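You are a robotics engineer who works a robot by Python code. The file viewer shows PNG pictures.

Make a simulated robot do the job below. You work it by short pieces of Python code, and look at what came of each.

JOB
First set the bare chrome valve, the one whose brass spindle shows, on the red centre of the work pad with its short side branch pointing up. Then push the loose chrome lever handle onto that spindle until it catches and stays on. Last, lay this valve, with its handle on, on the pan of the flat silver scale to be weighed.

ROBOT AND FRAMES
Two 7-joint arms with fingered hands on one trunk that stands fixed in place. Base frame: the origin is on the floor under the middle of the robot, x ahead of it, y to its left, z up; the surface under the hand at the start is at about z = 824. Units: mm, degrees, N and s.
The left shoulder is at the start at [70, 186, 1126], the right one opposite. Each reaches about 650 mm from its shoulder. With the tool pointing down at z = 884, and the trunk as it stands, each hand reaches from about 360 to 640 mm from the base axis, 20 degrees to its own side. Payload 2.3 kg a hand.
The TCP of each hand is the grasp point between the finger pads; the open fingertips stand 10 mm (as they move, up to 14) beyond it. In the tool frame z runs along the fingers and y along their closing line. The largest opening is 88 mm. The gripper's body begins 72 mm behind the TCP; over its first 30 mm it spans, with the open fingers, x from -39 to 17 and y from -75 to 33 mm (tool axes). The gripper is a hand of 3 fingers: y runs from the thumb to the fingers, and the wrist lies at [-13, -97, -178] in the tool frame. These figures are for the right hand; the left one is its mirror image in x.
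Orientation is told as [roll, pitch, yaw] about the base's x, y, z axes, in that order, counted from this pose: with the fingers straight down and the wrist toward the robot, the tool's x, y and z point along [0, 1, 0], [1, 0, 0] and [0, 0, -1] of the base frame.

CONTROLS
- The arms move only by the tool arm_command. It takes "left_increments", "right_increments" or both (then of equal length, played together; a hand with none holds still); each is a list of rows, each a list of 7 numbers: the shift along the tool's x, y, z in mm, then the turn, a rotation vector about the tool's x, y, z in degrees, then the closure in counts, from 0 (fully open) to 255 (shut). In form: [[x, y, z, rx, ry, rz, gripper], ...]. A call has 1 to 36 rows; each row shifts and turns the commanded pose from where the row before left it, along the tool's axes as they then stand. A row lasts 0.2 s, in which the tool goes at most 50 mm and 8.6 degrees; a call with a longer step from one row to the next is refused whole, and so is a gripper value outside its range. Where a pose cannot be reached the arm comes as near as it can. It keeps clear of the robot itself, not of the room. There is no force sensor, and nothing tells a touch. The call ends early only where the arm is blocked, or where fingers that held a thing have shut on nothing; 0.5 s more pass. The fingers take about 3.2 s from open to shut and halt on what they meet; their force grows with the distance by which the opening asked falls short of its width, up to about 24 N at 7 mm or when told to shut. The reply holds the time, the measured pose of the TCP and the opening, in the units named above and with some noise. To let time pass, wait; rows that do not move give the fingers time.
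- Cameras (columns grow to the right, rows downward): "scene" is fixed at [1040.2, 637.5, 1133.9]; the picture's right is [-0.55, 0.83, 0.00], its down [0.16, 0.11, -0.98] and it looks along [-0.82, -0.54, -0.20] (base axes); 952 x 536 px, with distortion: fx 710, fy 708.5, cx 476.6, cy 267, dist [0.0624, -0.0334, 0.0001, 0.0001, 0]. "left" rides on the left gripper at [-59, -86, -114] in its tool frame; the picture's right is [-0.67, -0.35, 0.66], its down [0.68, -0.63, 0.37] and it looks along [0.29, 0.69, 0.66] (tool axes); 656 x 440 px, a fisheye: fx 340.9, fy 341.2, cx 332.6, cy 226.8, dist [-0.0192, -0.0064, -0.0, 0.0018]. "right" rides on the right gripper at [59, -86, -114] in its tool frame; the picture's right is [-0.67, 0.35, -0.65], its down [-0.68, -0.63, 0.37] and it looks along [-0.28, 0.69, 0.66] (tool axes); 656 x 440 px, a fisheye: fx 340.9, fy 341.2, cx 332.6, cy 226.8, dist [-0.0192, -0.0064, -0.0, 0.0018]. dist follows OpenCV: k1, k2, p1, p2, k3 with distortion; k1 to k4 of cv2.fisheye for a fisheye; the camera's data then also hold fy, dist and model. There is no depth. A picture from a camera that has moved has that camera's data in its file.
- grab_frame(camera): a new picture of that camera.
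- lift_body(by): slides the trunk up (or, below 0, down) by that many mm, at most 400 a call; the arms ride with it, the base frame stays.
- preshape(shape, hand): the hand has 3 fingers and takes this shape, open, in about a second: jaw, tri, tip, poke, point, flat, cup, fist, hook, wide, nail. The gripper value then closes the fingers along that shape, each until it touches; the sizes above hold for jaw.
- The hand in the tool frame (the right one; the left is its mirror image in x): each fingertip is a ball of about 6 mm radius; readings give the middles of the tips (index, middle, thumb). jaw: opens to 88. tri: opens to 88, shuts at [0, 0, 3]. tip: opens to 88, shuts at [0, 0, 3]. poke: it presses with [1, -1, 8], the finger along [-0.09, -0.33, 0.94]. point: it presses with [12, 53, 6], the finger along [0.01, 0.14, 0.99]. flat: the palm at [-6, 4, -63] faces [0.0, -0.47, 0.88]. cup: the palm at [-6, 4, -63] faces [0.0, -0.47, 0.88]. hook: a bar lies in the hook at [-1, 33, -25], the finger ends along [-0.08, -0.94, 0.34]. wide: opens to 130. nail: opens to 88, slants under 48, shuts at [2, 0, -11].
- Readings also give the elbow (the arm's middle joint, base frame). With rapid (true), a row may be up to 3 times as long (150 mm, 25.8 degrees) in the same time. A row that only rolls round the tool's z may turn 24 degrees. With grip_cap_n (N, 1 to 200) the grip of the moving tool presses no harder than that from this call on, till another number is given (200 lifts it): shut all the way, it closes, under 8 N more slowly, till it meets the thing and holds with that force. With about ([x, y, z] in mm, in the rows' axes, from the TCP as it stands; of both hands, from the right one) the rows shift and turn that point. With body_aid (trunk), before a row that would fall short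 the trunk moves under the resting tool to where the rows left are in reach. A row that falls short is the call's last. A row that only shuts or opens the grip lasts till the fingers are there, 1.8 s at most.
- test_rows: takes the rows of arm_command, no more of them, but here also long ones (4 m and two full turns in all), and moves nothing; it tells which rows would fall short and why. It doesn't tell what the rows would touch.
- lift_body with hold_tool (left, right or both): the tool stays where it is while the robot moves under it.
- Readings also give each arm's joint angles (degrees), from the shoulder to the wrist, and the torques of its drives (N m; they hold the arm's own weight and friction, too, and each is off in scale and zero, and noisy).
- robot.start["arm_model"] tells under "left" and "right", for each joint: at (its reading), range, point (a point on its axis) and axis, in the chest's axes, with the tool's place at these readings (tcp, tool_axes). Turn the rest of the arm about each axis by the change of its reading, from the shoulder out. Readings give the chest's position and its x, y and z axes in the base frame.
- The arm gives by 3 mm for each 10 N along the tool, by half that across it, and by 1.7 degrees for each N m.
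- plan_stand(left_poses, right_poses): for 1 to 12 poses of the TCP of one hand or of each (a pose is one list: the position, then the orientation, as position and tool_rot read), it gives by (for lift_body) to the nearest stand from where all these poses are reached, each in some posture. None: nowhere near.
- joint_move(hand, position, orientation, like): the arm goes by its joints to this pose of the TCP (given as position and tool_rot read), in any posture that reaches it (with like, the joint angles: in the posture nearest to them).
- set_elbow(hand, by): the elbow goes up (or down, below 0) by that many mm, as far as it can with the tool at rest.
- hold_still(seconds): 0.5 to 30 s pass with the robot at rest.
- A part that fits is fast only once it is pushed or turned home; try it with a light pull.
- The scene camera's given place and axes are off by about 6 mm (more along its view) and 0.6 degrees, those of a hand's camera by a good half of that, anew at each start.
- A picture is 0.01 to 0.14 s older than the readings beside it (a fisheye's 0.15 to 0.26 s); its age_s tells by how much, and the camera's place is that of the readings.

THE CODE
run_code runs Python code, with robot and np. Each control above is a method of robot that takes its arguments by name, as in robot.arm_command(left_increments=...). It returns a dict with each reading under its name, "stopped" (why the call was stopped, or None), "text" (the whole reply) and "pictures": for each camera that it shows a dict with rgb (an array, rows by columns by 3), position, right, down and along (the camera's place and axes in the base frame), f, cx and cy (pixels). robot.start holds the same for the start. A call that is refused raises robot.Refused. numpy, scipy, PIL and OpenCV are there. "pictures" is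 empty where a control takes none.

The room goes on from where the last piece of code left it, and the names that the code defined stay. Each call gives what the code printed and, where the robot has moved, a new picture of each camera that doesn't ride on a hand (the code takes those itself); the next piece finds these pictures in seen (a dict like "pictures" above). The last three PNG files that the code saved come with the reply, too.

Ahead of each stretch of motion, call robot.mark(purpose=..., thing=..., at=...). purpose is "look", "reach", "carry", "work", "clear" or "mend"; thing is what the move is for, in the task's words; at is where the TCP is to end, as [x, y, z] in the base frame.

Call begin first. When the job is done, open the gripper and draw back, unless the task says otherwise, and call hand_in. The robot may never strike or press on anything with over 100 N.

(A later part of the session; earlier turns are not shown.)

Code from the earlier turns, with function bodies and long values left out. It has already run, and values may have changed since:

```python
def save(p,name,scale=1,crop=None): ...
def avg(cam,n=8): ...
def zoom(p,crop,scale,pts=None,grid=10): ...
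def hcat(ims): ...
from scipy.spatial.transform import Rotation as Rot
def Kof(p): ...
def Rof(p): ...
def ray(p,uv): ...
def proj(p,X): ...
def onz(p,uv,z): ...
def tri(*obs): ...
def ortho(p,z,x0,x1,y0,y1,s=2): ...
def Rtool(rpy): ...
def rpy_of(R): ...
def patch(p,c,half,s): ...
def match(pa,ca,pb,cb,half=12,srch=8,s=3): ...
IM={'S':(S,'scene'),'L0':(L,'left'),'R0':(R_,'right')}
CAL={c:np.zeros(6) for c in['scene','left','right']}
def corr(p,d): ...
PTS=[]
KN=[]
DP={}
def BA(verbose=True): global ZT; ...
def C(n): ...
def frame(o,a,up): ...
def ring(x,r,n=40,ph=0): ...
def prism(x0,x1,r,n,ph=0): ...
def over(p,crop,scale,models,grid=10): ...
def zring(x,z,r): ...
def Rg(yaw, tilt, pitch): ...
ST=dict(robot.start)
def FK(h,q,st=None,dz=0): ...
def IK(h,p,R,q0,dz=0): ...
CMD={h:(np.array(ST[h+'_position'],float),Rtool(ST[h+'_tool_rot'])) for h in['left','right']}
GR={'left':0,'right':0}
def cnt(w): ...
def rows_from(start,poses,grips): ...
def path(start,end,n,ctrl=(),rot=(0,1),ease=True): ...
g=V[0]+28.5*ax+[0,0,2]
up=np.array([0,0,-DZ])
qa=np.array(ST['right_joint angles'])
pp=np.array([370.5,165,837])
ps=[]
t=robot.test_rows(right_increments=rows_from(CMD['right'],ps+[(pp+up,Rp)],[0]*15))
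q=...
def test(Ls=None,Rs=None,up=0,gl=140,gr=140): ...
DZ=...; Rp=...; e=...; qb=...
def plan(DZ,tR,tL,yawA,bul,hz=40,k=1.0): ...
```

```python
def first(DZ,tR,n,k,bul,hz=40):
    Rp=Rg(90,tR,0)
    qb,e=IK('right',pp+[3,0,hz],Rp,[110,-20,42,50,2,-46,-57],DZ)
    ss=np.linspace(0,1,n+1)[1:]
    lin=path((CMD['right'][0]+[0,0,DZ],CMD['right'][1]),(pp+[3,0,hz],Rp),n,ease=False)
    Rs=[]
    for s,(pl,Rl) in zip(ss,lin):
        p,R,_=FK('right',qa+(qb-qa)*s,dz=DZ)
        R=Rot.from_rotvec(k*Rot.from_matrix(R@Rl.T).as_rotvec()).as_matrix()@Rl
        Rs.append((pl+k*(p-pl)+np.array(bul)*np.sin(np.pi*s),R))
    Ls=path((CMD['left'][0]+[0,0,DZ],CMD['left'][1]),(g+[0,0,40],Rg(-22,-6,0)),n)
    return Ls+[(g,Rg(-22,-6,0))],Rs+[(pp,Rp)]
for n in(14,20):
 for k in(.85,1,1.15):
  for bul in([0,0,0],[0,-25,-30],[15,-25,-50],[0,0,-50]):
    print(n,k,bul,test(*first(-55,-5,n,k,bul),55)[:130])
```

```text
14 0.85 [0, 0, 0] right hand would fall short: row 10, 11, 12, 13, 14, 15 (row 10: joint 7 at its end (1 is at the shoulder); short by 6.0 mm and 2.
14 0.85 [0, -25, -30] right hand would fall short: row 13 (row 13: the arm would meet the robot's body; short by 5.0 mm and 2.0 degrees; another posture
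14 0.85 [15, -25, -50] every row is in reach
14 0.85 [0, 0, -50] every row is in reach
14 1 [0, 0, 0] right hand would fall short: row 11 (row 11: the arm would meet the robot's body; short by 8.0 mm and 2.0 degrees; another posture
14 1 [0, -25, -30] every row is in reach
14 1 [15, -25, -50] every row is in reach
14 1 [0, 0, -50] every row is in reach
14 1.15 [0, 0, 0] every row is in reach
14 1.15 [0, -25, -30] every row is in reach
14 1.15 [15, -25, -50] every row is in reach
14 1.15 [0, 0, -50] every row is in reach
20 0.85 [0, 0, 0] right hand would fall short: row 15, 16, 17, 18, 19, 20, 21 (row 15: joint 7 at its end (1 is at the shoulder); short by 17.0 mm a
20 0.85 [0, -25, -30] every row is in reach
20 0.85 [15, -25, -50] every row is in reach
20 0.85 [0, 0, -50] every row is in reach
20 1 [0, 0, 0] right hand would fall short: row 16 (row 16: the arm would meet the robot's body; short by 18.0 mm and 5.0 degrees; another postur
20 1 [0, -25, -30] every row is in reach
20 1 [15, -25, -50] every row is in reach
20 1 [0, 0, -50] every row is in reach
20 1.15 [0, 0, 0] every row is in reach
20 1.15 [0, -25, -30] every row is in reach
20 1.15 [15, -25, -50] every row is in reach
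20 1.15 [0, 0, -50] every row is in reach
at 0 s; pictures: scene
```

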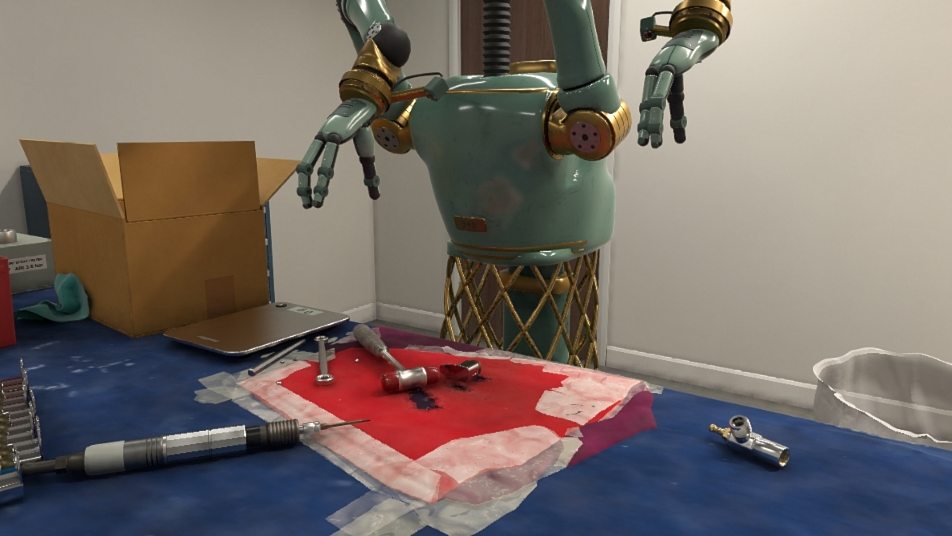

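```python
LOG=[]
def upd(r,show=True):
    for k,v in r.items():
        if k!='pictures':ST[k]=v
    LOG.append({k:v for k,v in r.items() if k not in('pictures','text')})
    if show:
        print('t',r.get('t'),'stopped',r['stopped'],'chest',r.get('chest position'))
        for h in['left','right']:
            print(h,r[h+'_position'],r[h+'_tool_rot'],'w',r[h+'_width'],'err',np.array(r[h+'_position'])-CMD[h][0],np.degrees(Rot.from_matrix(Rtool(r[h+'_tool_rot'])@CMD[h][1].T).as_rotvec()),'\n   q',r[h+'_joint angles'],'tq',r[h+'_joint torques'],'\n   tips',r[h+'_fingertips'])
        ex=[k for k in r if k not in robot.start]
        if ex:print({k:r[k] for k in ex})
    return r
def go(Ls=None,Rs=None,gl=None,gr=None,check=True,show=True,**kw):
    a={}
    for h,ps,gg in(('left',Ls,gl),('right',Rs,gr)):
        if ps is None:continue
        if gg is None:gg=GR[h]
        if np.isscalar(gg):gg=[gg]*len(ps)
        a[h+'_increments']=rows_from(CMD[h],ps,gg)
    if check:
        t=robot.test_rows(**a)['text']
        if 'every row is in reach' not in t or 'fall short' in t: raise Exception(t)
    r=robot.arm_command(**a,**kw)
    for h,ps in(('left',Ls),('right',Rs)):
        if ps is not None:CMD[h]=(np.array(ps[-1][0],float),ps[-1][1]);GR[h]=a[h+'_increments'][-1][6]
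    upd(r,show)
    if r['stopped']:raise Exception(r['text'])
    return r
PS={}
def snap(tag,n=6):
    for c,k in(('left','L'),('right','R')):
        PS[k+tag]=(avg(c,n),c)
    PS['S'+tag]=(avg('scene',n),'scene');STS[tag]=dict(ST)
STS={}
def C(n):
    p,c=IM[n] if n in IM else PS[n];return corr(p,CAL[c]+DP.get(n,0))
robot.mark(purpose='reach',thing='bare chrome valve (left hand) and loose lever handle (right hand)',at=[float(v) for v in g])
r=robot.lift_body(by=-55)
for h in CMD:CMD[h]=(CMD[h][0]+[0,0,-55],CMD[h][1])
upd(r);snap('1')
qa=np.array(ST['right_joint angles'])
Ls,Rs=first(0,-5,16,1,[0,-25,-45])
print(min(p[2] for p,R in Rs[:-1]))
go(Ls[:-1],Rs[:-1],np.linspace(0,cnt(42),17)[1:],np.linspace(0,cnt(40),17)[1:])
snap('2')
save(C('L2'),'l.png',2);save(C('R2'),'r.png',2)
```

```text
t 1.3 stopped None chest [4.7, 1.4, 1072.1]
left [277.2, 362.1, 1060.9] [0.1, 0.1, -0.2] w 87.4 err [-0.4  0.1  0.3] [-0.1  0.   0. ] 
   q [158.5, -10.8, -80.6, 116.2, -117.1, 74.7, 80.8] tq [2.4, -2.17, -0.84, -1.75, 0.45, 0.04, 0.04] 
   tips [[-4.9, 49.0, 2.2], [8.6, 49.5, 3.1], [0.3, -49.9, 1.4]]
right [435.5, 37.4, 991.6] [-0.1, 0.1, -0.1] w 87.8 err [-0.9  1.7  0.6] [ 0.   0.1 -0. ] 
   q [144.8, -9.0, 46.7, 87.0, 116.9, 47.8, -101.6] tq [4.62, 1.66, 0.58, -2.63, -0.29, -0.2, 0.07] 
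   tips [[5.0, 49.0, 1.9], [-9.2, 50.2, 3.3], [-0.1, -50.2, 1.3]]
877.0000601855945
t 5.9 stopped None chest [5.5, 5.2, 1072.2]
left [375.8, 513.8, 873.6] [5.8, -0.4, -21.8] w 42.6 err [-2.65 -1.65  0.1 ] [-0.33 -0.3   0.2 ] 
   q [118.1, 42.3, -52.0, 54.9, -104.7, 68.6, 63.7] tq [4.34, -2.5, -0.52, -1.91, 0.32, 0.15, 0.05] 
   tips [[-5.0, 26.7, 4.7], [8.7, 27.4, 2.9], [0.2, -27.2, 2.1]]
right [370.4, 164.2, 878.2] [5.0, -0.2, 90.1] w 39.4 err [-3.1 -0.8  1.2] [0.2 0.  0.1] 
   q [113.0, -21.8, 40.6, 57.0, 6.7, -40.0, -61.6] tq [5.57, 1.07, 1.12, -2.15, 0.19, 0.02, 0.08] 
   tips [[5.4, 26.1, 2.2], [-9.3, 25.8, 3.1], [0.1, -26.0, 3.0]]
{"left joints allow a turn about the tool's z of": [10.0, -160.0], "right joints allow a turn about the tool's z of": [0.0, -10.0]}
at 6 s; pictures: scene, l.png, r.png
```

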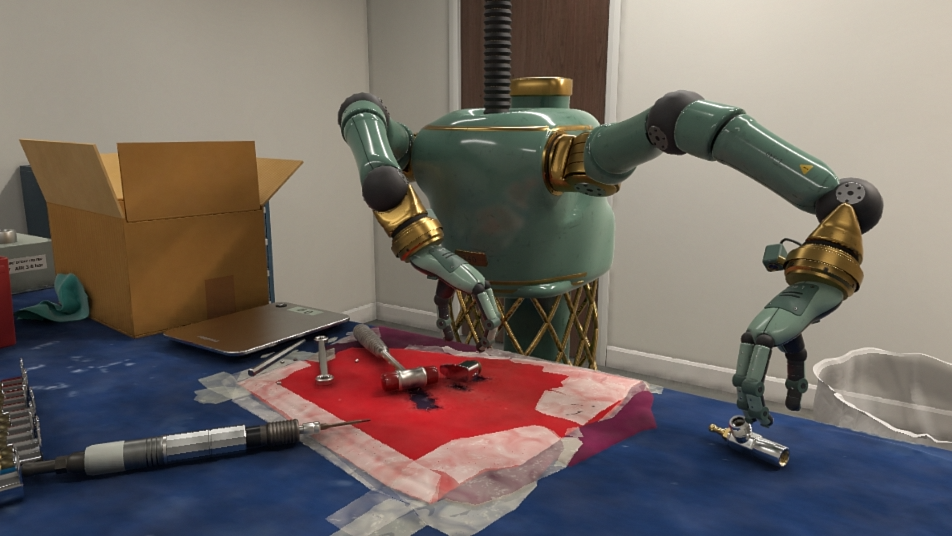

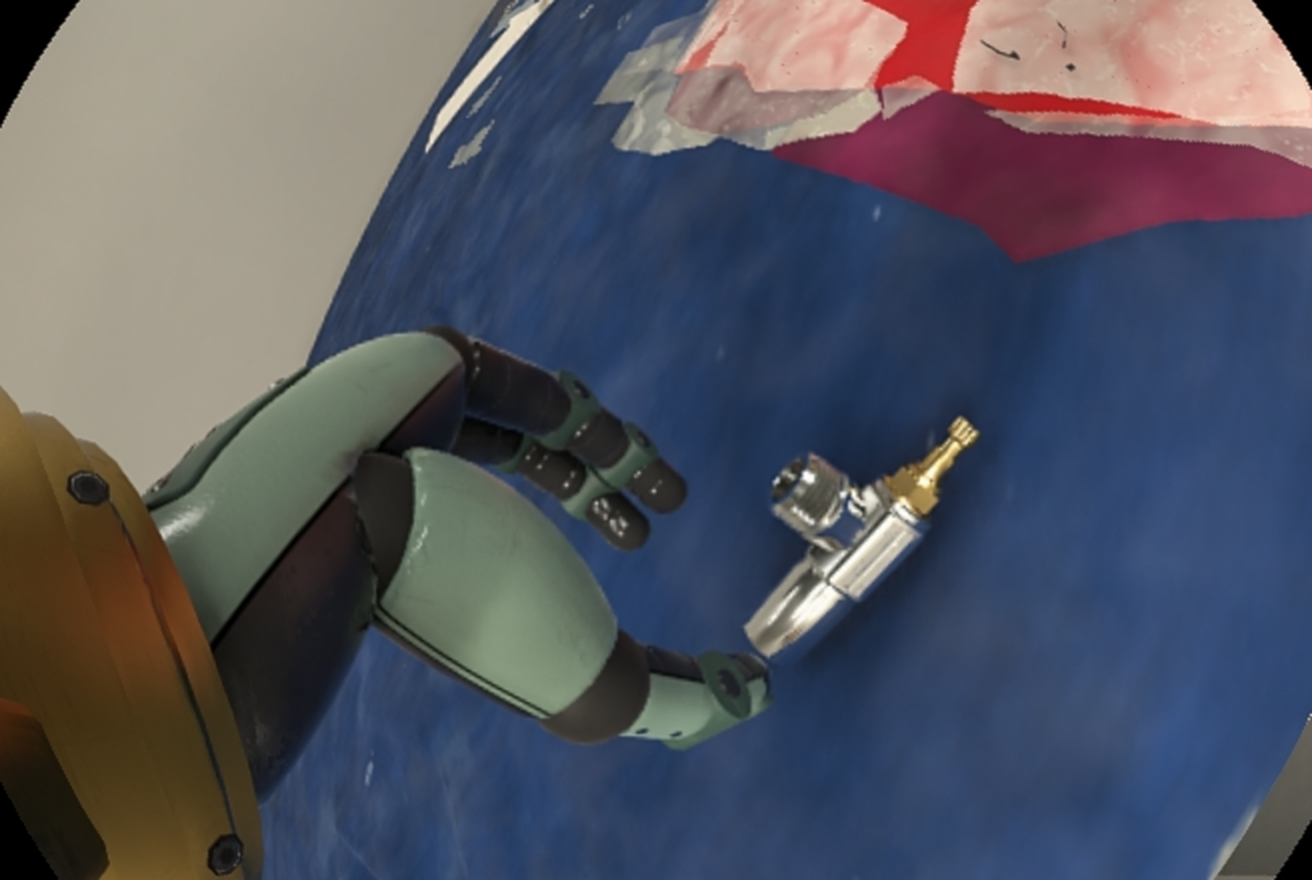

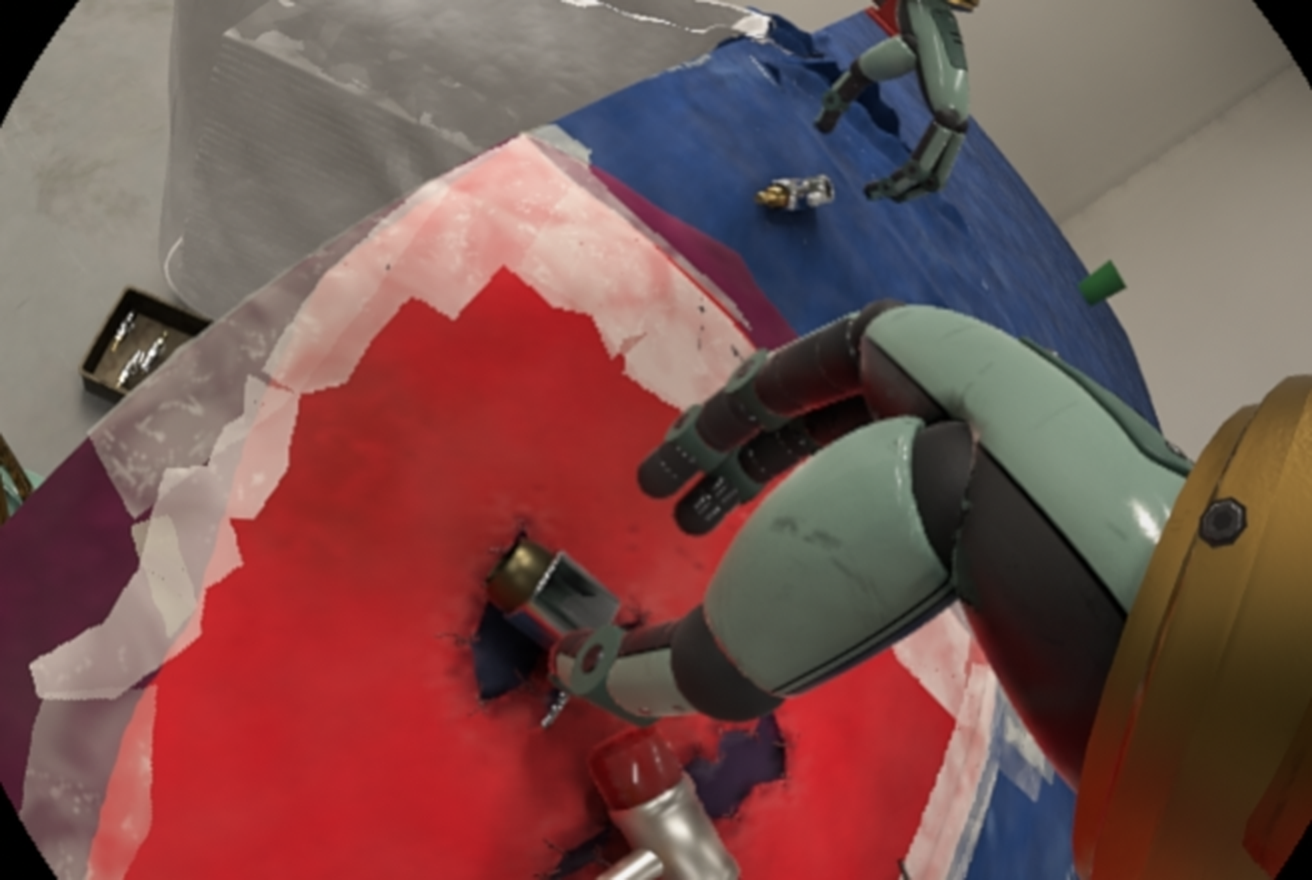

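```python
def addview(n,refs=('L0','R0','S'),thr=.9,half=9):
    IM[n]=PS[n];pn=C(n);k=0
    for p in PTS:
        if p.get('manual'):continue
        best=None
        for rn in refs:
            if rn not in p['o'] or rn==n:continue
            ca=onz(C(rn),p['o'][rn],p['X'][2])
            m=match(C(rn),ca,pn,ca,half,5)
            if m and m[1]>thr and(best is None or m[1]>best[1]):best=m
        if best:p['o'][n]=best[0];k+=1
    print(n,k)
def addfeat(ref,c,table=0):
    c=np.array(c,float);o={ref:proj(C(ref),c)[0]}
    for n in IM:
        if n==ref or (IM[n][1]=='scene' and n!='S'):continue
        m=match(C(ref),c,C(n),c,9,5)
        if m and m[1]>.9:o[n]=m[0]
    if len(o)>2:PTS.append(dict(name='g%d'%len(PTS),o=o,X=c,table=table,sig=.4))
for n in['L1','R1','L2','R2']:addview(n)
for uv in[(116,259),(149,196),(77,341),(228,159),(205,149),(294,157),(194,133)]:addfeat('R2',onz(C('R2'),uv,825.5))
def tipsW(h,st=None):
    st=st or ST;return np.array(st[h+'_position'])+np.array(st[h+'_fingertips'])@Rtool(st[h+'_tool_rot']).T
BA();print(DP)
for p in PTS:
    e={n:np.linalg.norm(proj(C(n),p['X'])[0]-uv) for n,uv in p['o'].items()}
    print(p['name'],p['X'],{n:round(float(v),1) for n,v in e.items()})
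hcat([zoom(C('L2'),(285,200,500,345),6,proj(C('L2'),tipsW('left')))]).save('a.png')
zoom(C('R2'),(230,215,370,370),6,proj(C('R2'),tipsW('right'))).save('b.png')
hcat([zoom(C('S2'),(425,310,505,390),8,proj(C('S2'),tipsW('right'))),zoom(C('S2'),(735,380,815,440),8,proj(C('S2'),tipsW('left'))),zoom(C('R2'),(370,45,460,115),5,proj(C('R2'),tipsW('left')))]).save('c.png')
```

```text
L1 28
R1 13
L2 10
R2 9
{'scene': array([-4.65, -0.82, -0.81, -0.35, -0.46, -0.25]), 'left': array([-0.15,  0.  ,  1.46,  0.3 ,  0.1 ,  0.2 ]), 'right': array([ 1.31,  3.3 ,  2.53, -0.17, -0.25, -0.11])} 822.4675347686897 rms 0.5957813386763942
{'L0': array([ 0.01,  0.01, -0.29,  0.05,  0.11, -0.06]), 'R0': array([ 0.16, -0.16, -0.01,  0.03,  0.03,  0.01]), 'L1': array([ 0.05, -0.19,  0.26,  0.06, -0.03,  0.1 ]), 'R1': array([ 0.11, -0.01, -0.11,  0.04,  0.04, -0.02]), 'L2': array([-0.06,  0.18,  0.04, -0.11, -0.06, -0.02]), 'R2': array([-0.28,  0.2 ,  0.15, -0.09, -0.1 , -0.  ])}
f0 [571.07 245.94 826.98] {'L0': 0.2, 'R0': 0.2, 'S': 0.6, 'L1': 0.1, 'R1': 0.2, 'R2': 0.2}
f1 [517.   249.38 826.96] {'L0': 0.4, 'R0': 0.6, 'S': 0.5, 'L1': 0.3, 'R1': 0.4}
f2 [440.41 305.95 827.1 ] {'L0': 0.4, 'S': 0.1, 'L1': 0.2, 'L2': 0.1}
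f3 [409.28 287.89 827.18] {'L0': 0.1, 'S': 0.2, 'L1': 0.1}
f4 [445.35 332.1  825.18] {'L0': 0.5, 'S': 1.5, 'L1': 0.4, 'L2': 0.3}
f5 [408.59 338.02 825.04] {'L0': 0.3, 'S': 0.5, 'L1': 0.3, 'L2': 0.1}
f6 [347.46 266.44 827.43] {'L0': 0.1, 'S': 0.4, 'L1': 0.2, 'R2': 0.1}
f7 [292.85 262.91 827.04] {'L0': 0.2, 'S': 0.0, 'L1': 0.1, 'R2': 0.1}
f8 [293.52 226.29 827.18] {'L0': 0.2, 'S': 0.5, 'L1': 0.2, 'R2': 0.2}
f9 [282.43 177.7  826.38] {'L0': 0.3, 'S': 0.8, 'L1': 0.2, 'R2': 0.1}
f10 [297.55 127.07 825.75] {'L0': 0.2, 'R0': 0.1, 'S': 0.4, 'L1': 0.1, 'R2': 0.1}
f11 [464.1  181.15 826.14] {'L0': 0.2, 'R0': 0.2, 'S': 0.5, 'L1': 0.1, 'R1': 0.3, 'R2': 0.9}
f12 [399.43 180.21 826.02] {'L0': 0.3, 'R0': 0.1, 'S': 0.5, 'L1': 0.2, 'R1': 0.1}
f13 [579.76 289.09 827.08] {'L0': 0.4, 'R0': 0.2, 'S': 0.3, 'L1': 0.9, 'R1': 0.2, 'L2': 0.5, 'R2': 0.4}
f14 [614.64 297.12 822.24] {'L0': 0.4, 'R0': 0.2, 'L1': 0.6, 'R1': 0.2, 'L2': 0.4}
f15 [394.34 319.73 827.01] {'L0': 0.1, 'S': 0.3, 'L1': 0.2, 'L2': 0.2}
f16 [509.42 -18.17 826.73] {'L0': 0.1, 'R0': 0.1, 'L1': 0.1, 'R1': 0.1}
f17 [526.97 -63.05 822.25] {'L0': 0.2, 'R0': 0.1, 'S': 0.1, 'L1': 0.2}
f18 [503.32  83.03 826.04] {'L0': 0.1, 'R0': 0.0, 'S': 0.0, 'L1': 0.1, 'R1': 0.0}
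f19 [422.03 389.88 821.61] {'L0': 0.2, 'S': 0.6, 'L1': 0.3, 'L2': 0.1}
f20 [364.47 398.49 822.07] {'L0': 0.1, 'S': 0.2, 'L1': 0.2, 'L2': 0.1}
f21 [273.54 370.1  822.62] {'L0': 0.3, 'S': 0.4, 'L1': 0.1}
f22 [588.79 -45.25 822.75] {'L0': 0.1, 'R0': 0.3, 'S': 0.3, 'L1': 0.2, 'R1': 0.1}
f23 [572.92 -79.41 822.43] {'L0': 0.1, 'R0': 0.1, 'S': 0.4, 'R1': 0.3}
f24 [ 547.48 -110.57  822.43] {'L0': 0.0, 'S': 0.0}
f25 [ 514.28 -108.37  822.45] {'L0': 0.1, 'S': 0.0}
f26 [ 444.25 -114.5   822.81] {'L0': 0.2, 'S': 0.2, 'L1': 0.1}
f27 [637.11 351.81 822.44] {'L0': 0.4, 'R0': 0.3, 'L1': 0.5, 'R1': 0.1, 'L2': 0.1}
f28 [566.55 -24.81 822.68] {'L0': 0.1, 'R0': 0.2, 'S': 0.3, 'L1': 0.2, 'R1': 0.1}
f29 [629.92 246.18 822.7 ] {'L0': 0.1, 'R0': 0.1, 'S': 0.0, 'L1': 0.3, 'R1': 0.1, 'R2': 0.3}
f30 [487.51 362.63 822.38] {'L0': 0.5, 'S': 0.4, 'L1': 0.5, 'L2': 0.6}
g31 [291.64 130.08 825.5 ] {'R2': 0.1, 'L0': 0.2, 'R0': 0.2, 'L1': 0.0}
g32 [280.16 169.5  826.47] {'R2': 0.1, 'L0': 0.2, 'L1': 0.1}
g33 [302.34  85.22 824.26] {'R2': 0.2, 'L0': 0.1, 'R0': 0.2, 'L1': 0.3}
g34 [296.13 228.45 827.16] {'R2': 0.2, 'S': 0.3, 'L0': 0.2}
at 6 s; pictures: a.png, b.png, c.png
```

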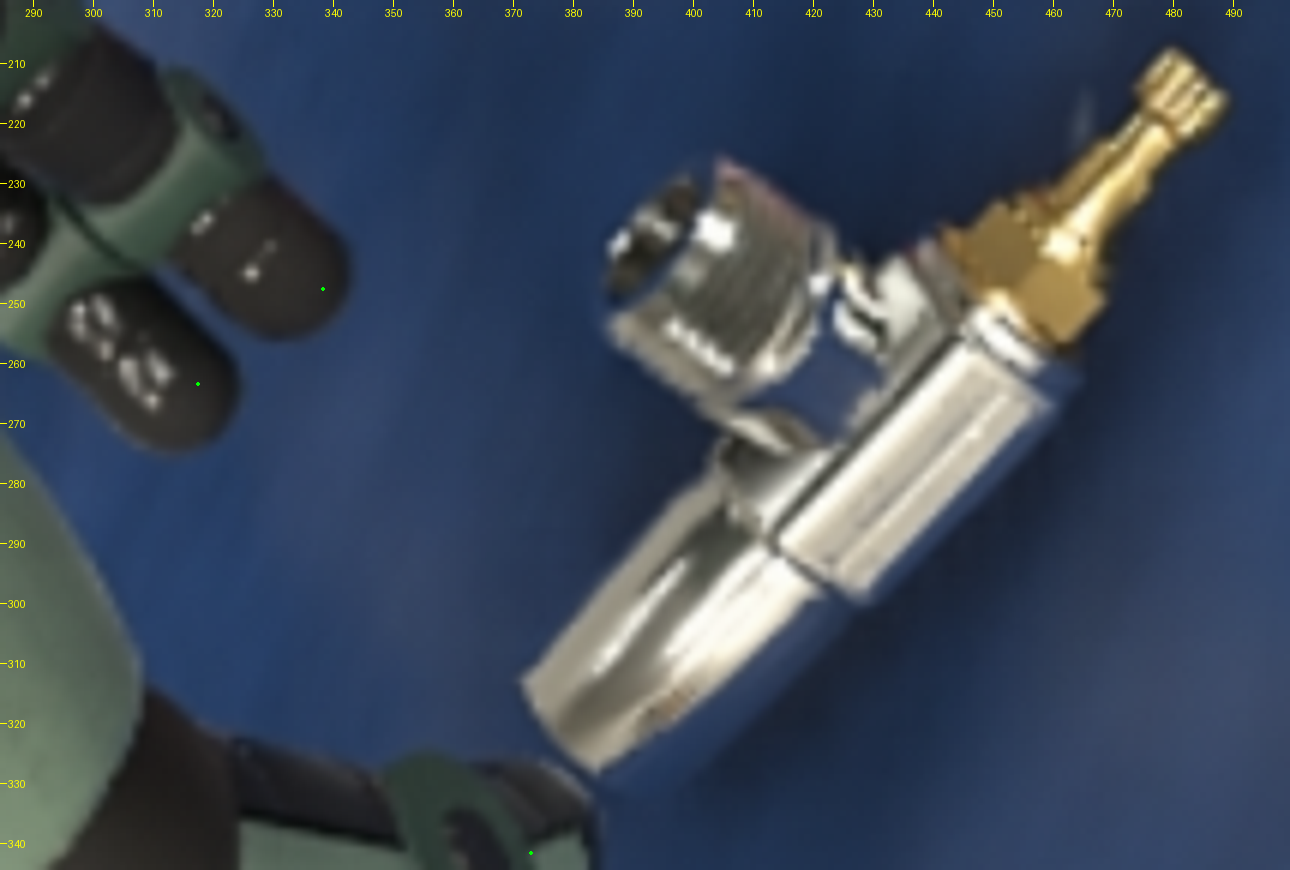

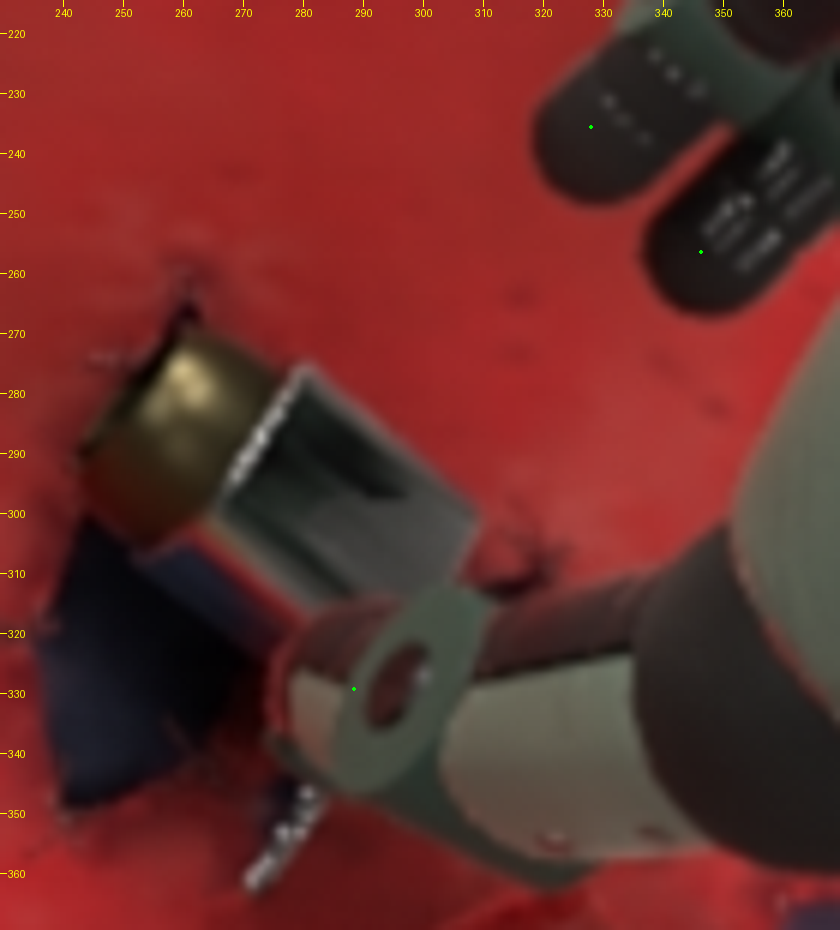

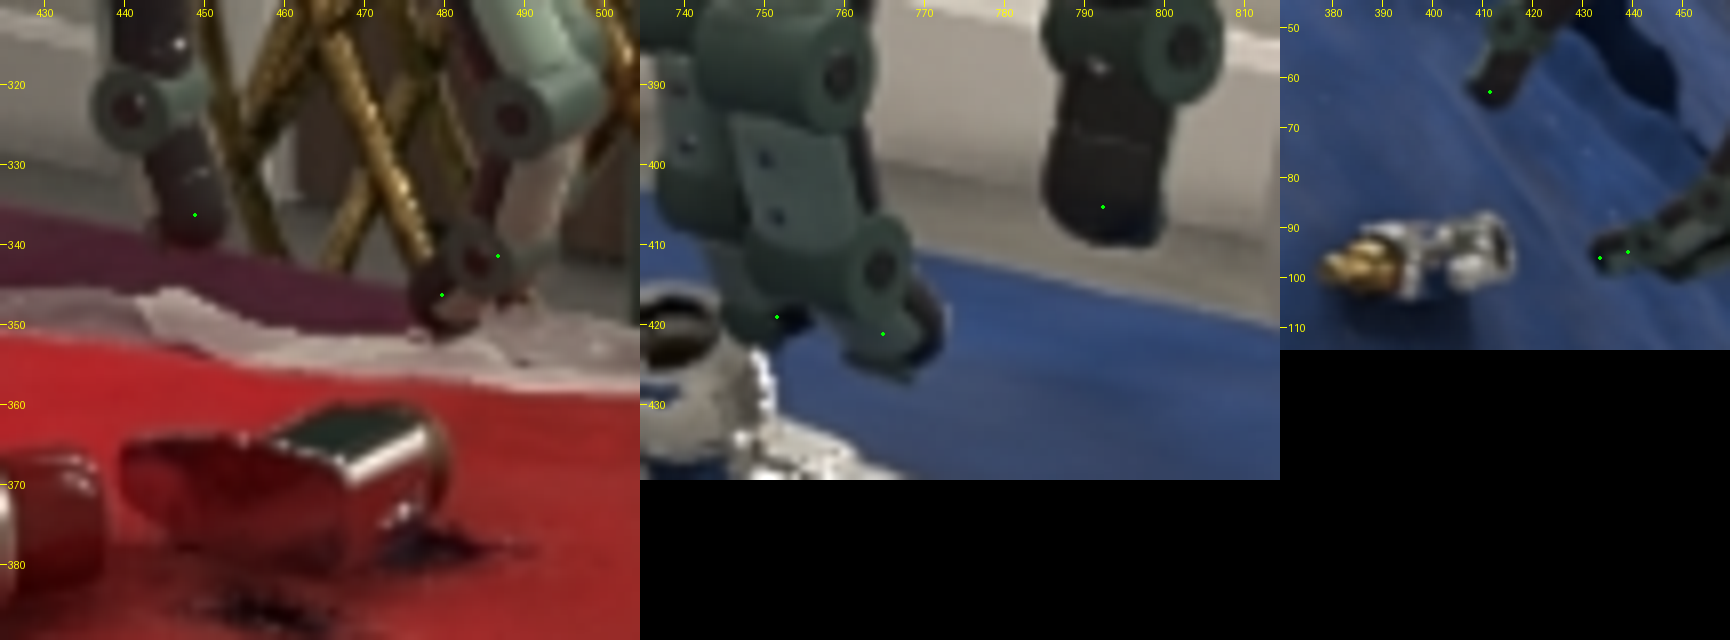

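```python
KN[:]=[(n,X,uv,(s*2.5 if n!='S' else 1.0)) for n,X,uv,s in KN]
for X,uv in zip(tipsW('right')[1:],[(480.3,347),(448.5,336)]):KN.append(('S',X,uv,1.))
for X,uv in zip(tipsW('left')[1:],[(765.8,419.3),(792.3,403.3)]):KN.append(('S',X,uv,1.3))
BA()
s_,l_,r_=C('S'),C('L0'),C('R0');l2,r2=C('L2'),C('R2')
print('head',tri((s_,(711.8,426.8)),(l_,(410.5,341.3)),(l2,(481,215.3))))
print('branch',tri((s_,(737.8,421)),(l_,(376,337.5)),(l2,(394,239.5))))
print('pipe end',tri((s_,(783.5,457.5)),(l2,(383.5,322.5))))
print('hub corner',tri((s_,(468,369)),(l_,(552,171)),(r_,(40,267.5)),(r2,(309.5,300))))
print('hub corner2',tri((s_,(477.5,363.5)),(l_,(563.5,181)),(r_,(25.5,284.5)),(r2,(280,274.5))))
print('lever tip',tri((s_,(440,366)),(l_,(571,152)),(r_,(71,303)),(r2,(271,362.5))))
hd=tri((s_,(711.8,426.8)),(l_,(410.5,341.3)),(l2,(481,215.3)))[0];pe=tri((s_,(783.5,457.5)),(l2,(383.5,322.5)))[0]
ax=pe-hd;ax[2]=0;ax/=np.linalg.norm(ax);lat=np.array([ax[1],-ax[0],0]);print(ax)
V=frame(hd+37.5*ax,ax,lat*.5+[0,0,.866])
VM=[ring(-39.8,3.2),ring(-35.2,3.2),ring(40,8.3),ring(13,8.3),zring(0,26.5,8.5)]+prism(-12,13,10.7,6)+prism(-21,-14,7.5,6)
over(l2,(360,200,500,345),6,[(V,VM)]).save('a.png')
# handle model: x from mouth (0) to back (-30); z up; lever along +y
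HM=[ring(0,8.5),ring(-9,8.5)]+prism(-30.5,-9,9.3*2**.5,4,45)+[np.array([[-30.5,9,9],[-30.5,32,4],[-30.5,32,-4],[-30.5,9,-9]])]
H=frame([352.7,165.7,835.6],[-1,0,0],[0,0,1])
hcat([over(r2,(230,255,330,370),7,[(H,HM)]),over(C('R1'),tuple(int(v) for v in np.r_[proj(C('R1'),H[0])[0]+[-20,-50],proj(C('R1'),H[0])[0]+[60,30]]),10,[(H,HM)])]).save('b.png')
hcat([over(s_,(430,345,490,395),12,[(H,HM)]),over(C('L1'),tuple(int(v) for v in np.r_[proj(C('L1'),H[0])[0]+[-40,-45],proj(C('L1'),H[0])[0]+[20,15]]),12,[(H,HM)])]).save('c.png')
```

```text
{'scene': array([-5.93,  0.05, -0.72, -0.31, -0.37, -0.27]), 'left': array([-0.3 , -0.07,  1.87,  0.31,  0.14,  0.26]), 'right': array([ 0.57,  3.7 ,  2.75, -0.15, -0.17, -0.05])} 822.1478983691796 rms 0.5635288893595449
head (array([354.24, 454.  , 832.21]), [[0.4, 0.0], [-0.0, -0.2], [0.5, -0.2]])
branch (array([379.56, 483.8 , 855.43]), [[0.4, -0.1], [0.2, -0.3], [0.2, 0.3]])
pipe end (array([380.55, 526.56, 831.06]), [[1.3, 0.1], [0.8, -1.8]])
hub corner (array([383.37, 174.92, 844.94]), [[-0.8, -0.6], [-0.3, 0.9], [0.3, 0.0], [-0.5, -0.3]])
hub corner2 (array([362.21, 175.05, 845.4 ]), [[-0.2, -0.3], [-0.1, 0.4], [-0.0, -0.3], [-0.5, 0.5]])
lever tip (array([383.03, 134.01, 839.91]), [[-0.1, -0.2], [0.1, 0.3], [-0.3, -0.6], [-0.3, 1.0]])
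[0.34 0.94 0.  ]
at 6 s; pictures: a.png, b.png, c.png
```

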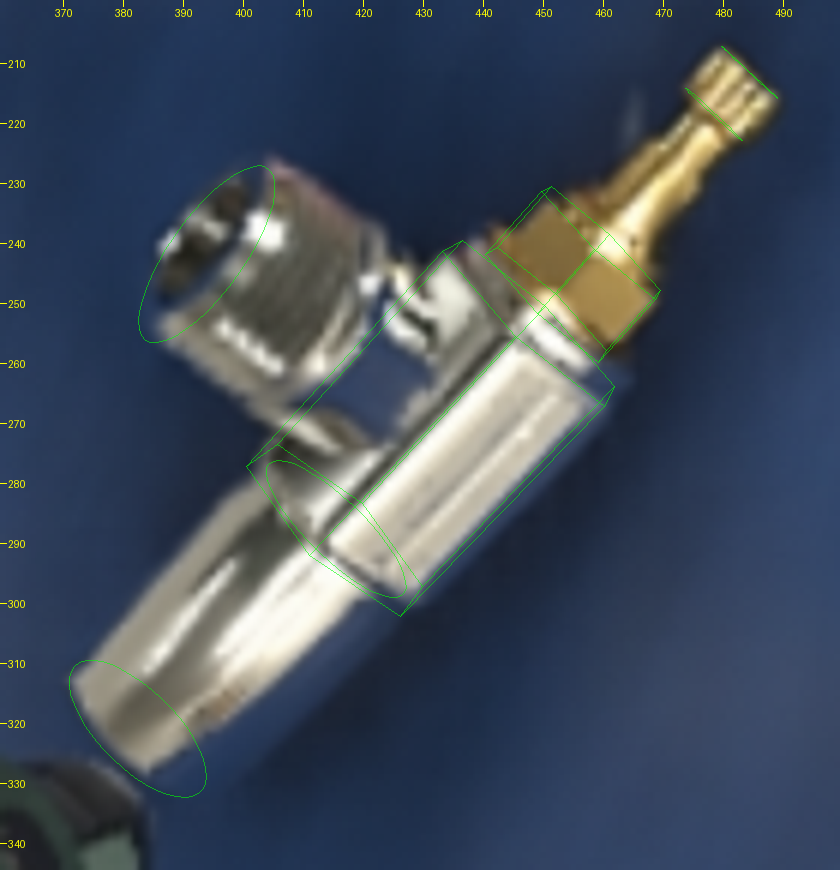

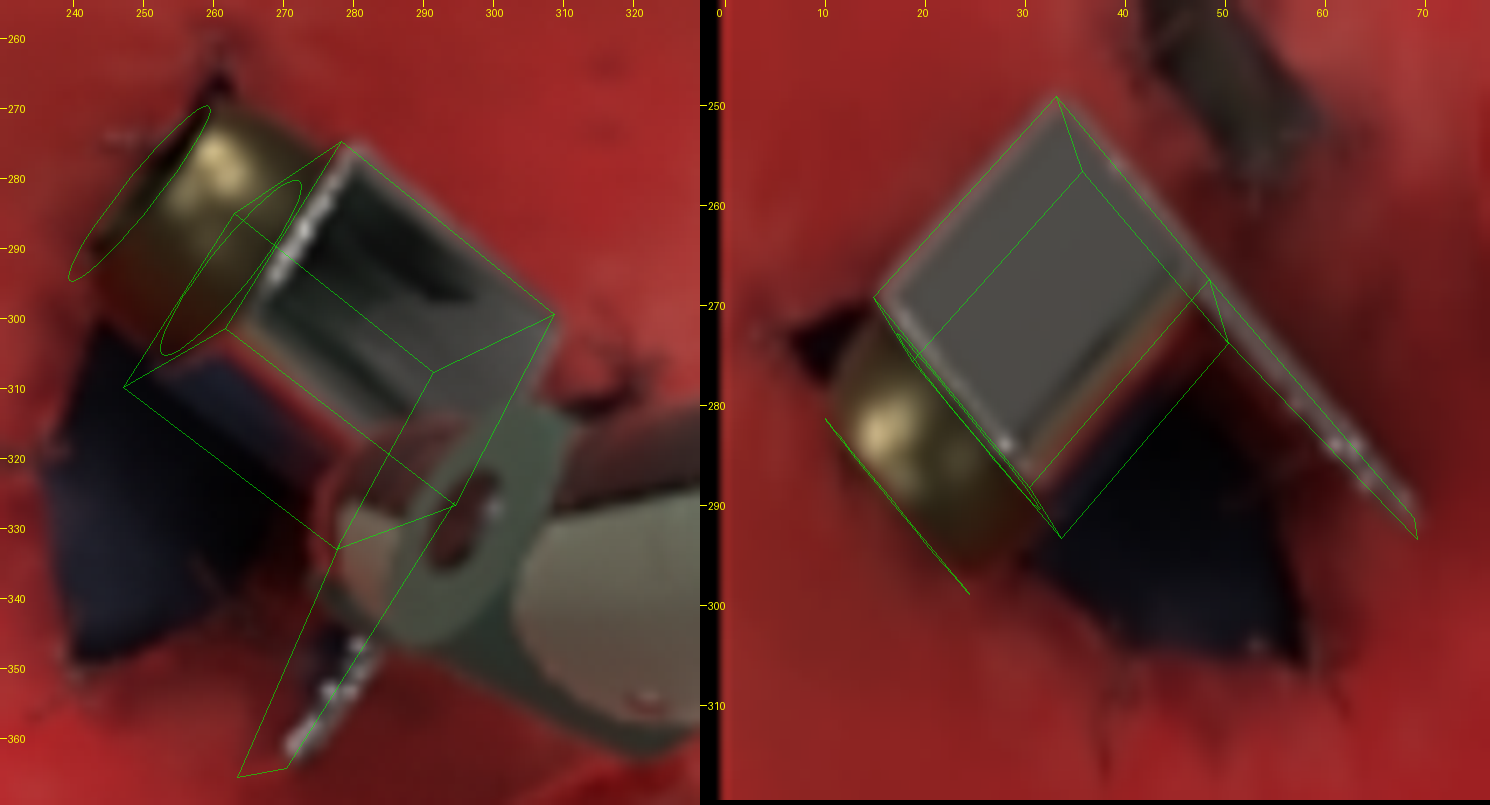

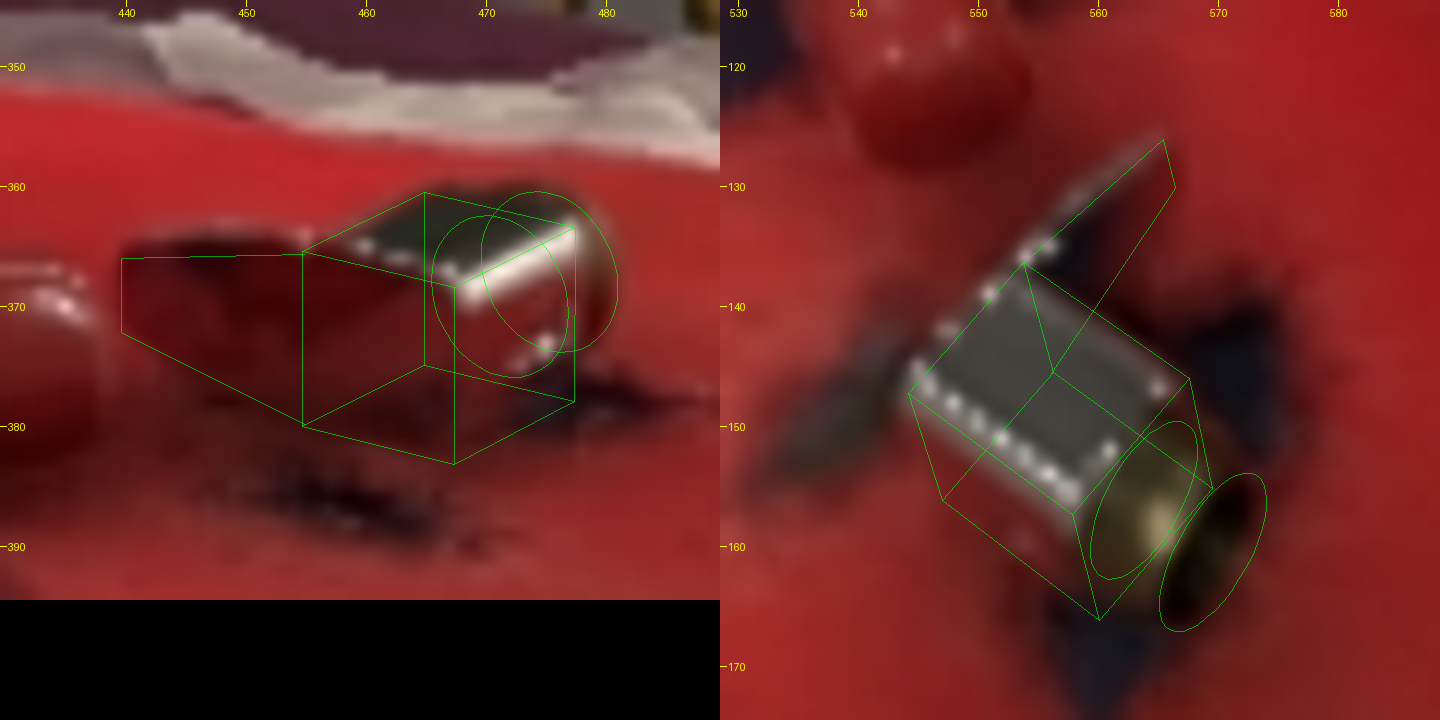

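```python
print([robot.grab_frame(camera='left')['pictures']['left']['position'] for _ in range(3)])
def meas(h,st=None):
    st=st or ST;return np.array(st[h+'_position'],float),Rtool(st[h+'_tool_rot'])
def sync(*hs):
    for h in hs or CMD:CMD[h]=meas(h)
sync()
ax=np.array([.35,.937,0]);ax/=np.linalg.norm(ax)
RL=Rg(-20.5,-4.5,0);gL=V[0]+29*ax;gL[2]=832.0;gL=gL-3*RL[:,2]
RR=Rg(90,-5,0);gR=np.array([371,165.7,836.2])-3*RR[:,2]
print(gL,gR)
Ls=path(CMD['left'],(gL,RL),6,[gL+[0,0,25],gL+[0,0,12]],rot=(0,.7));Rs=path(CMD['right'],(gR,RR),6,[gR+[0,0,25],gR+[0,0,12]])
robot.mark(purpose='reach',thing='bare chrome valve (left hand) and loose lever handle (right hand)',at=[float(v) for v in gL])
go(Ls,Rs,np.linspace(cnt(42),cnt(32),7)[1:],np.linspace(cnt(40),cnt(32),7)[1:])
snap('3')
hcat([over(C('L3'),(290,170,480,345),4,[(V,VM)]),over(C('R3'),(200,180,390,355),4,[(H,HM)])]).save('a.png')
hcat([zoom(C('S3'),(425,330,505,400),9),zoom(C('S3'),(700,400,810,480),8)]).save('b.png')
```

```text
[array([269.5, 479.9, 981.5]), array([269.5, 479.9, 981.5]), array([269.5, 479.9, 981.5])]
[377.09 516.2  834.99] [371.26 165.7  839.19]
t 7.5 stopped None chest [5.6, 4.9, 1071.3]
left [376.9, 517.9, 835.4] [4.6, 0.3, -20.5] w 31.8 err [-0.19  1.7   0.41] [ 0.2   0.25 -0.  ] 
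   q [108.3, 45.8, -45.4, 48.6, -102.7, 66.6, 65.0] tq [4.32, -2.43, -0.47, -1.47, 0.4, 0.0, -0.05] 
   tips [[-4.7, 22.2, 4.1], [9.4, 22.0, 3.8], [0.4, -23.3, 2.7]]
right [372.0, 166.6, 837.6] [5.0, -0.2, 90.1] w 32.2 err [ 0.74  0.9  -1.59] [0.2 0.  0.1] 
   q [103.9, -21.8, 42.4, 53.2, -2.0, -37.4, -60.2] tq [6.46, 1.16, 1.77, -1.59, 0.22, 0.14, 0.05] 
   tips [[5.4, 21.8, 2.5], [-8.8, 21.9, 3.3], [-0.1, -22.6, 2.0]]
{"left joints allow a turn about the tool's z of": [10.0, -150.0], "right joints allow a turn about the tool's z of": [20.0, -10.0]}
at 8 s; pictures: scene, a.png, b.png
```

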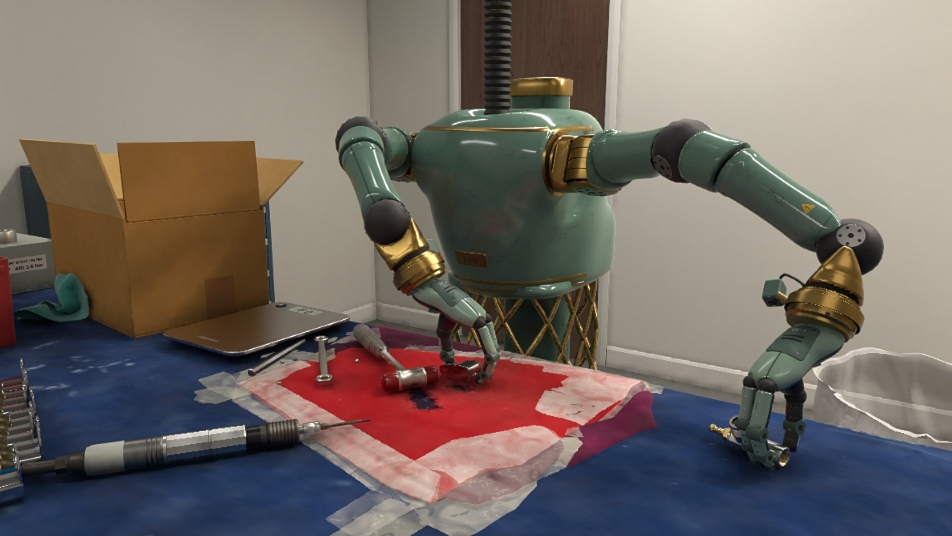

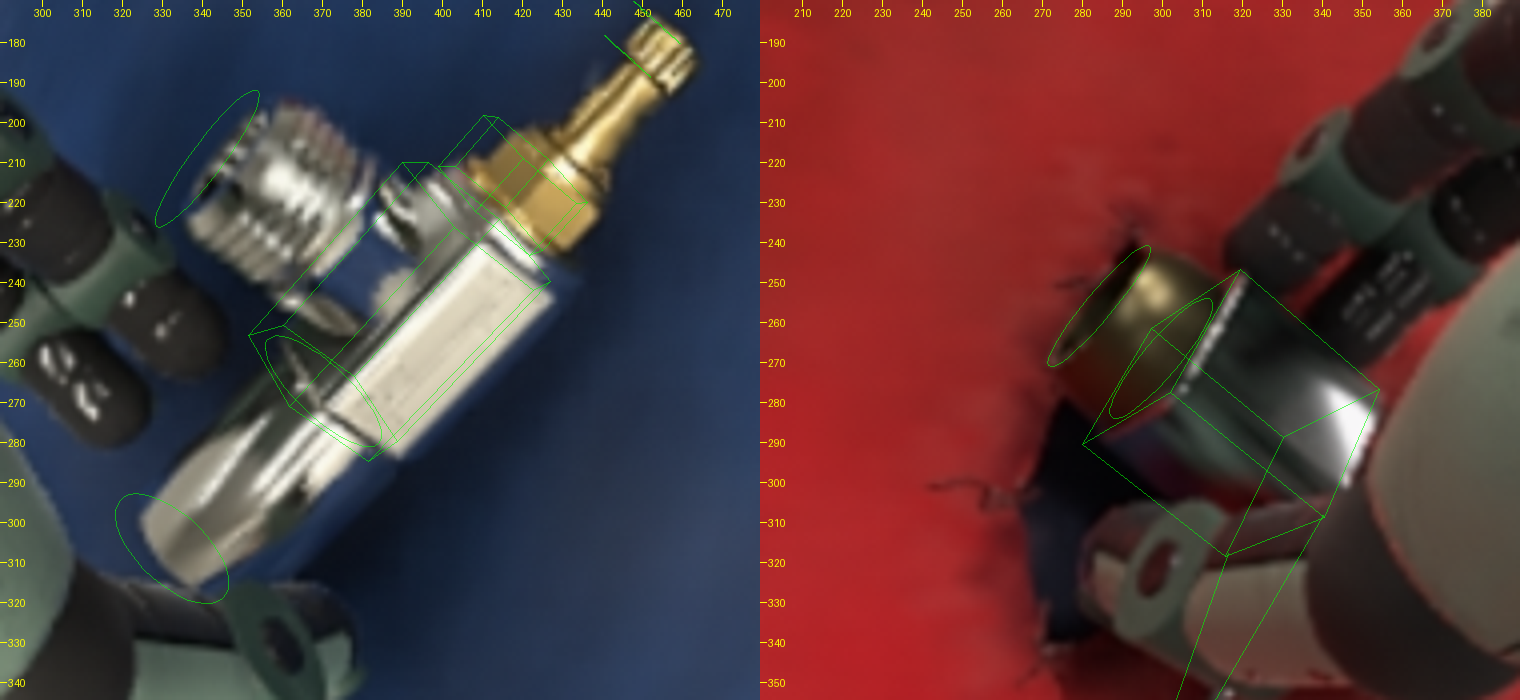

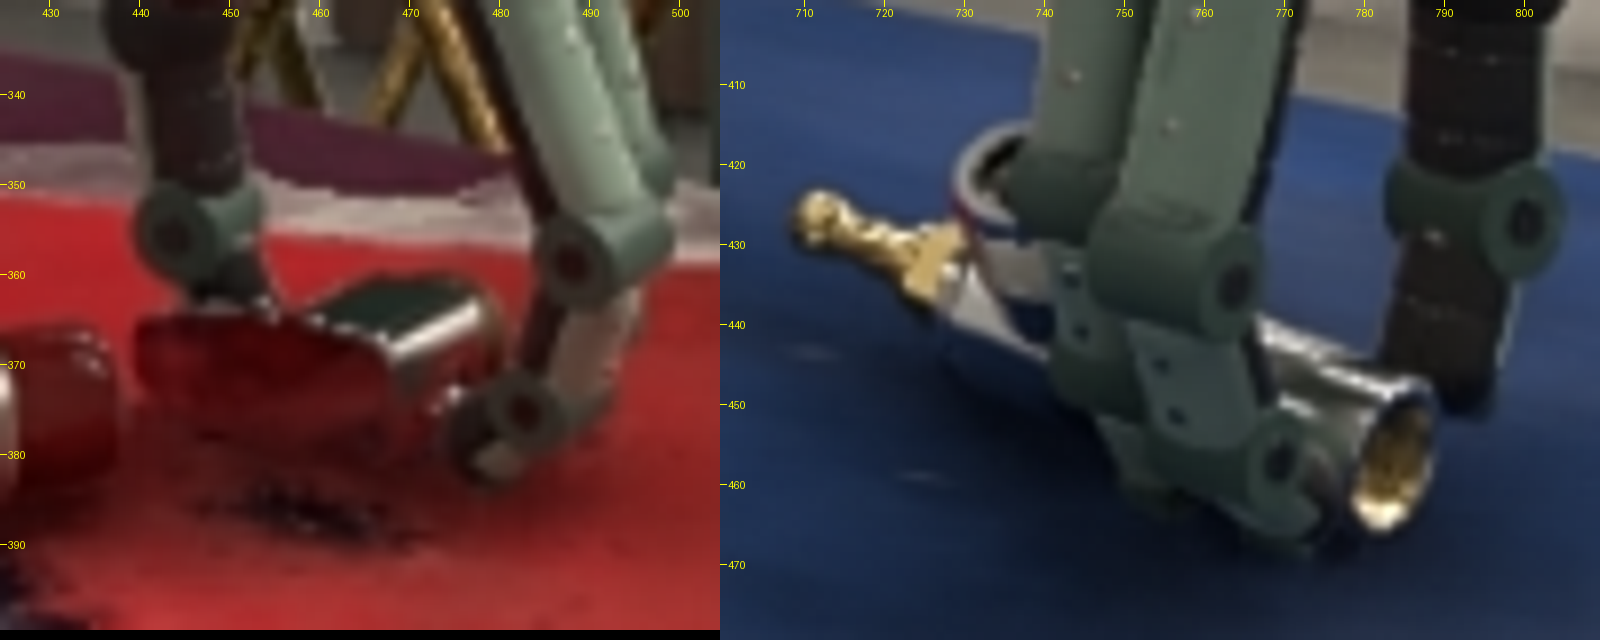

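```python
sync()
gL2=gL-0.7*ax
robot.mark(purpose='reach',thing='bare chrome valve (left hand) and loose lever handle (right hand)',at=[float(v) for v in gL2])
go([(gL2,RL)]*4,[(gR,RR)]*4,[cnt(27),255,255,255],[cnt(28),255,255,255])
snap('4')
hcat([over(C('L4'),(290,160,480,345),4,[(V,VM)]),over(C('R4'),(200,180,390,355),4,[(H,HM)])]).save('a.png')
hcat([over(C('S4'),(425,330,505,400),9,[(H,HM)]),over(C('S4'),(700,400,810,480),8,[(V,VM)])]).save('b.png')
```

```text
t 9.6 stopped None chest [5.6, 4.5, 1071.3]
left [377.5, 513.9, 834.2] [4.2, -0.1, -20.5] w 11.4 err [ 0.65 -1.64 -0.79] [-0.32  0.01 -0.  ] 
   q [108.7, 45.5, -45.3, 49.7, -102.5, 66.7, 64.5] tq [4.55, -1.31, -0.81, -1.24, 0.12, 0.09, -0.04] 
   tips [[-5.2, 10.9, 2.6], [8.2, 10.7, 2.7], [-0.8, -14.1, 1.8]]
right [372.2, 165.3, 839.1] [5.2, 0.6, 90.1] w 13.5 err [ 0.94 -0.4  -0.09] [-0.6  0.2  0.1] 
   q [104.4, -22.3, 42.0, 52.8, -2.0, -38.3, -59.4] tq [6.5, 0.74, 1.57, -1.58, 0.24, 0.11, 0.05] 
   tips [[0.1, 13.4, 3.1], [-10.4, 12.0, 2.9], [2.2, -13.9, 2.5]]
{"left joints allow a turn about the tool's z of": [10.0, -150.0], "right joints allow a turn about the tool's z of": [20.0, -10.0]}
at 10 s; pictures: scene, a.png, b.png
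```

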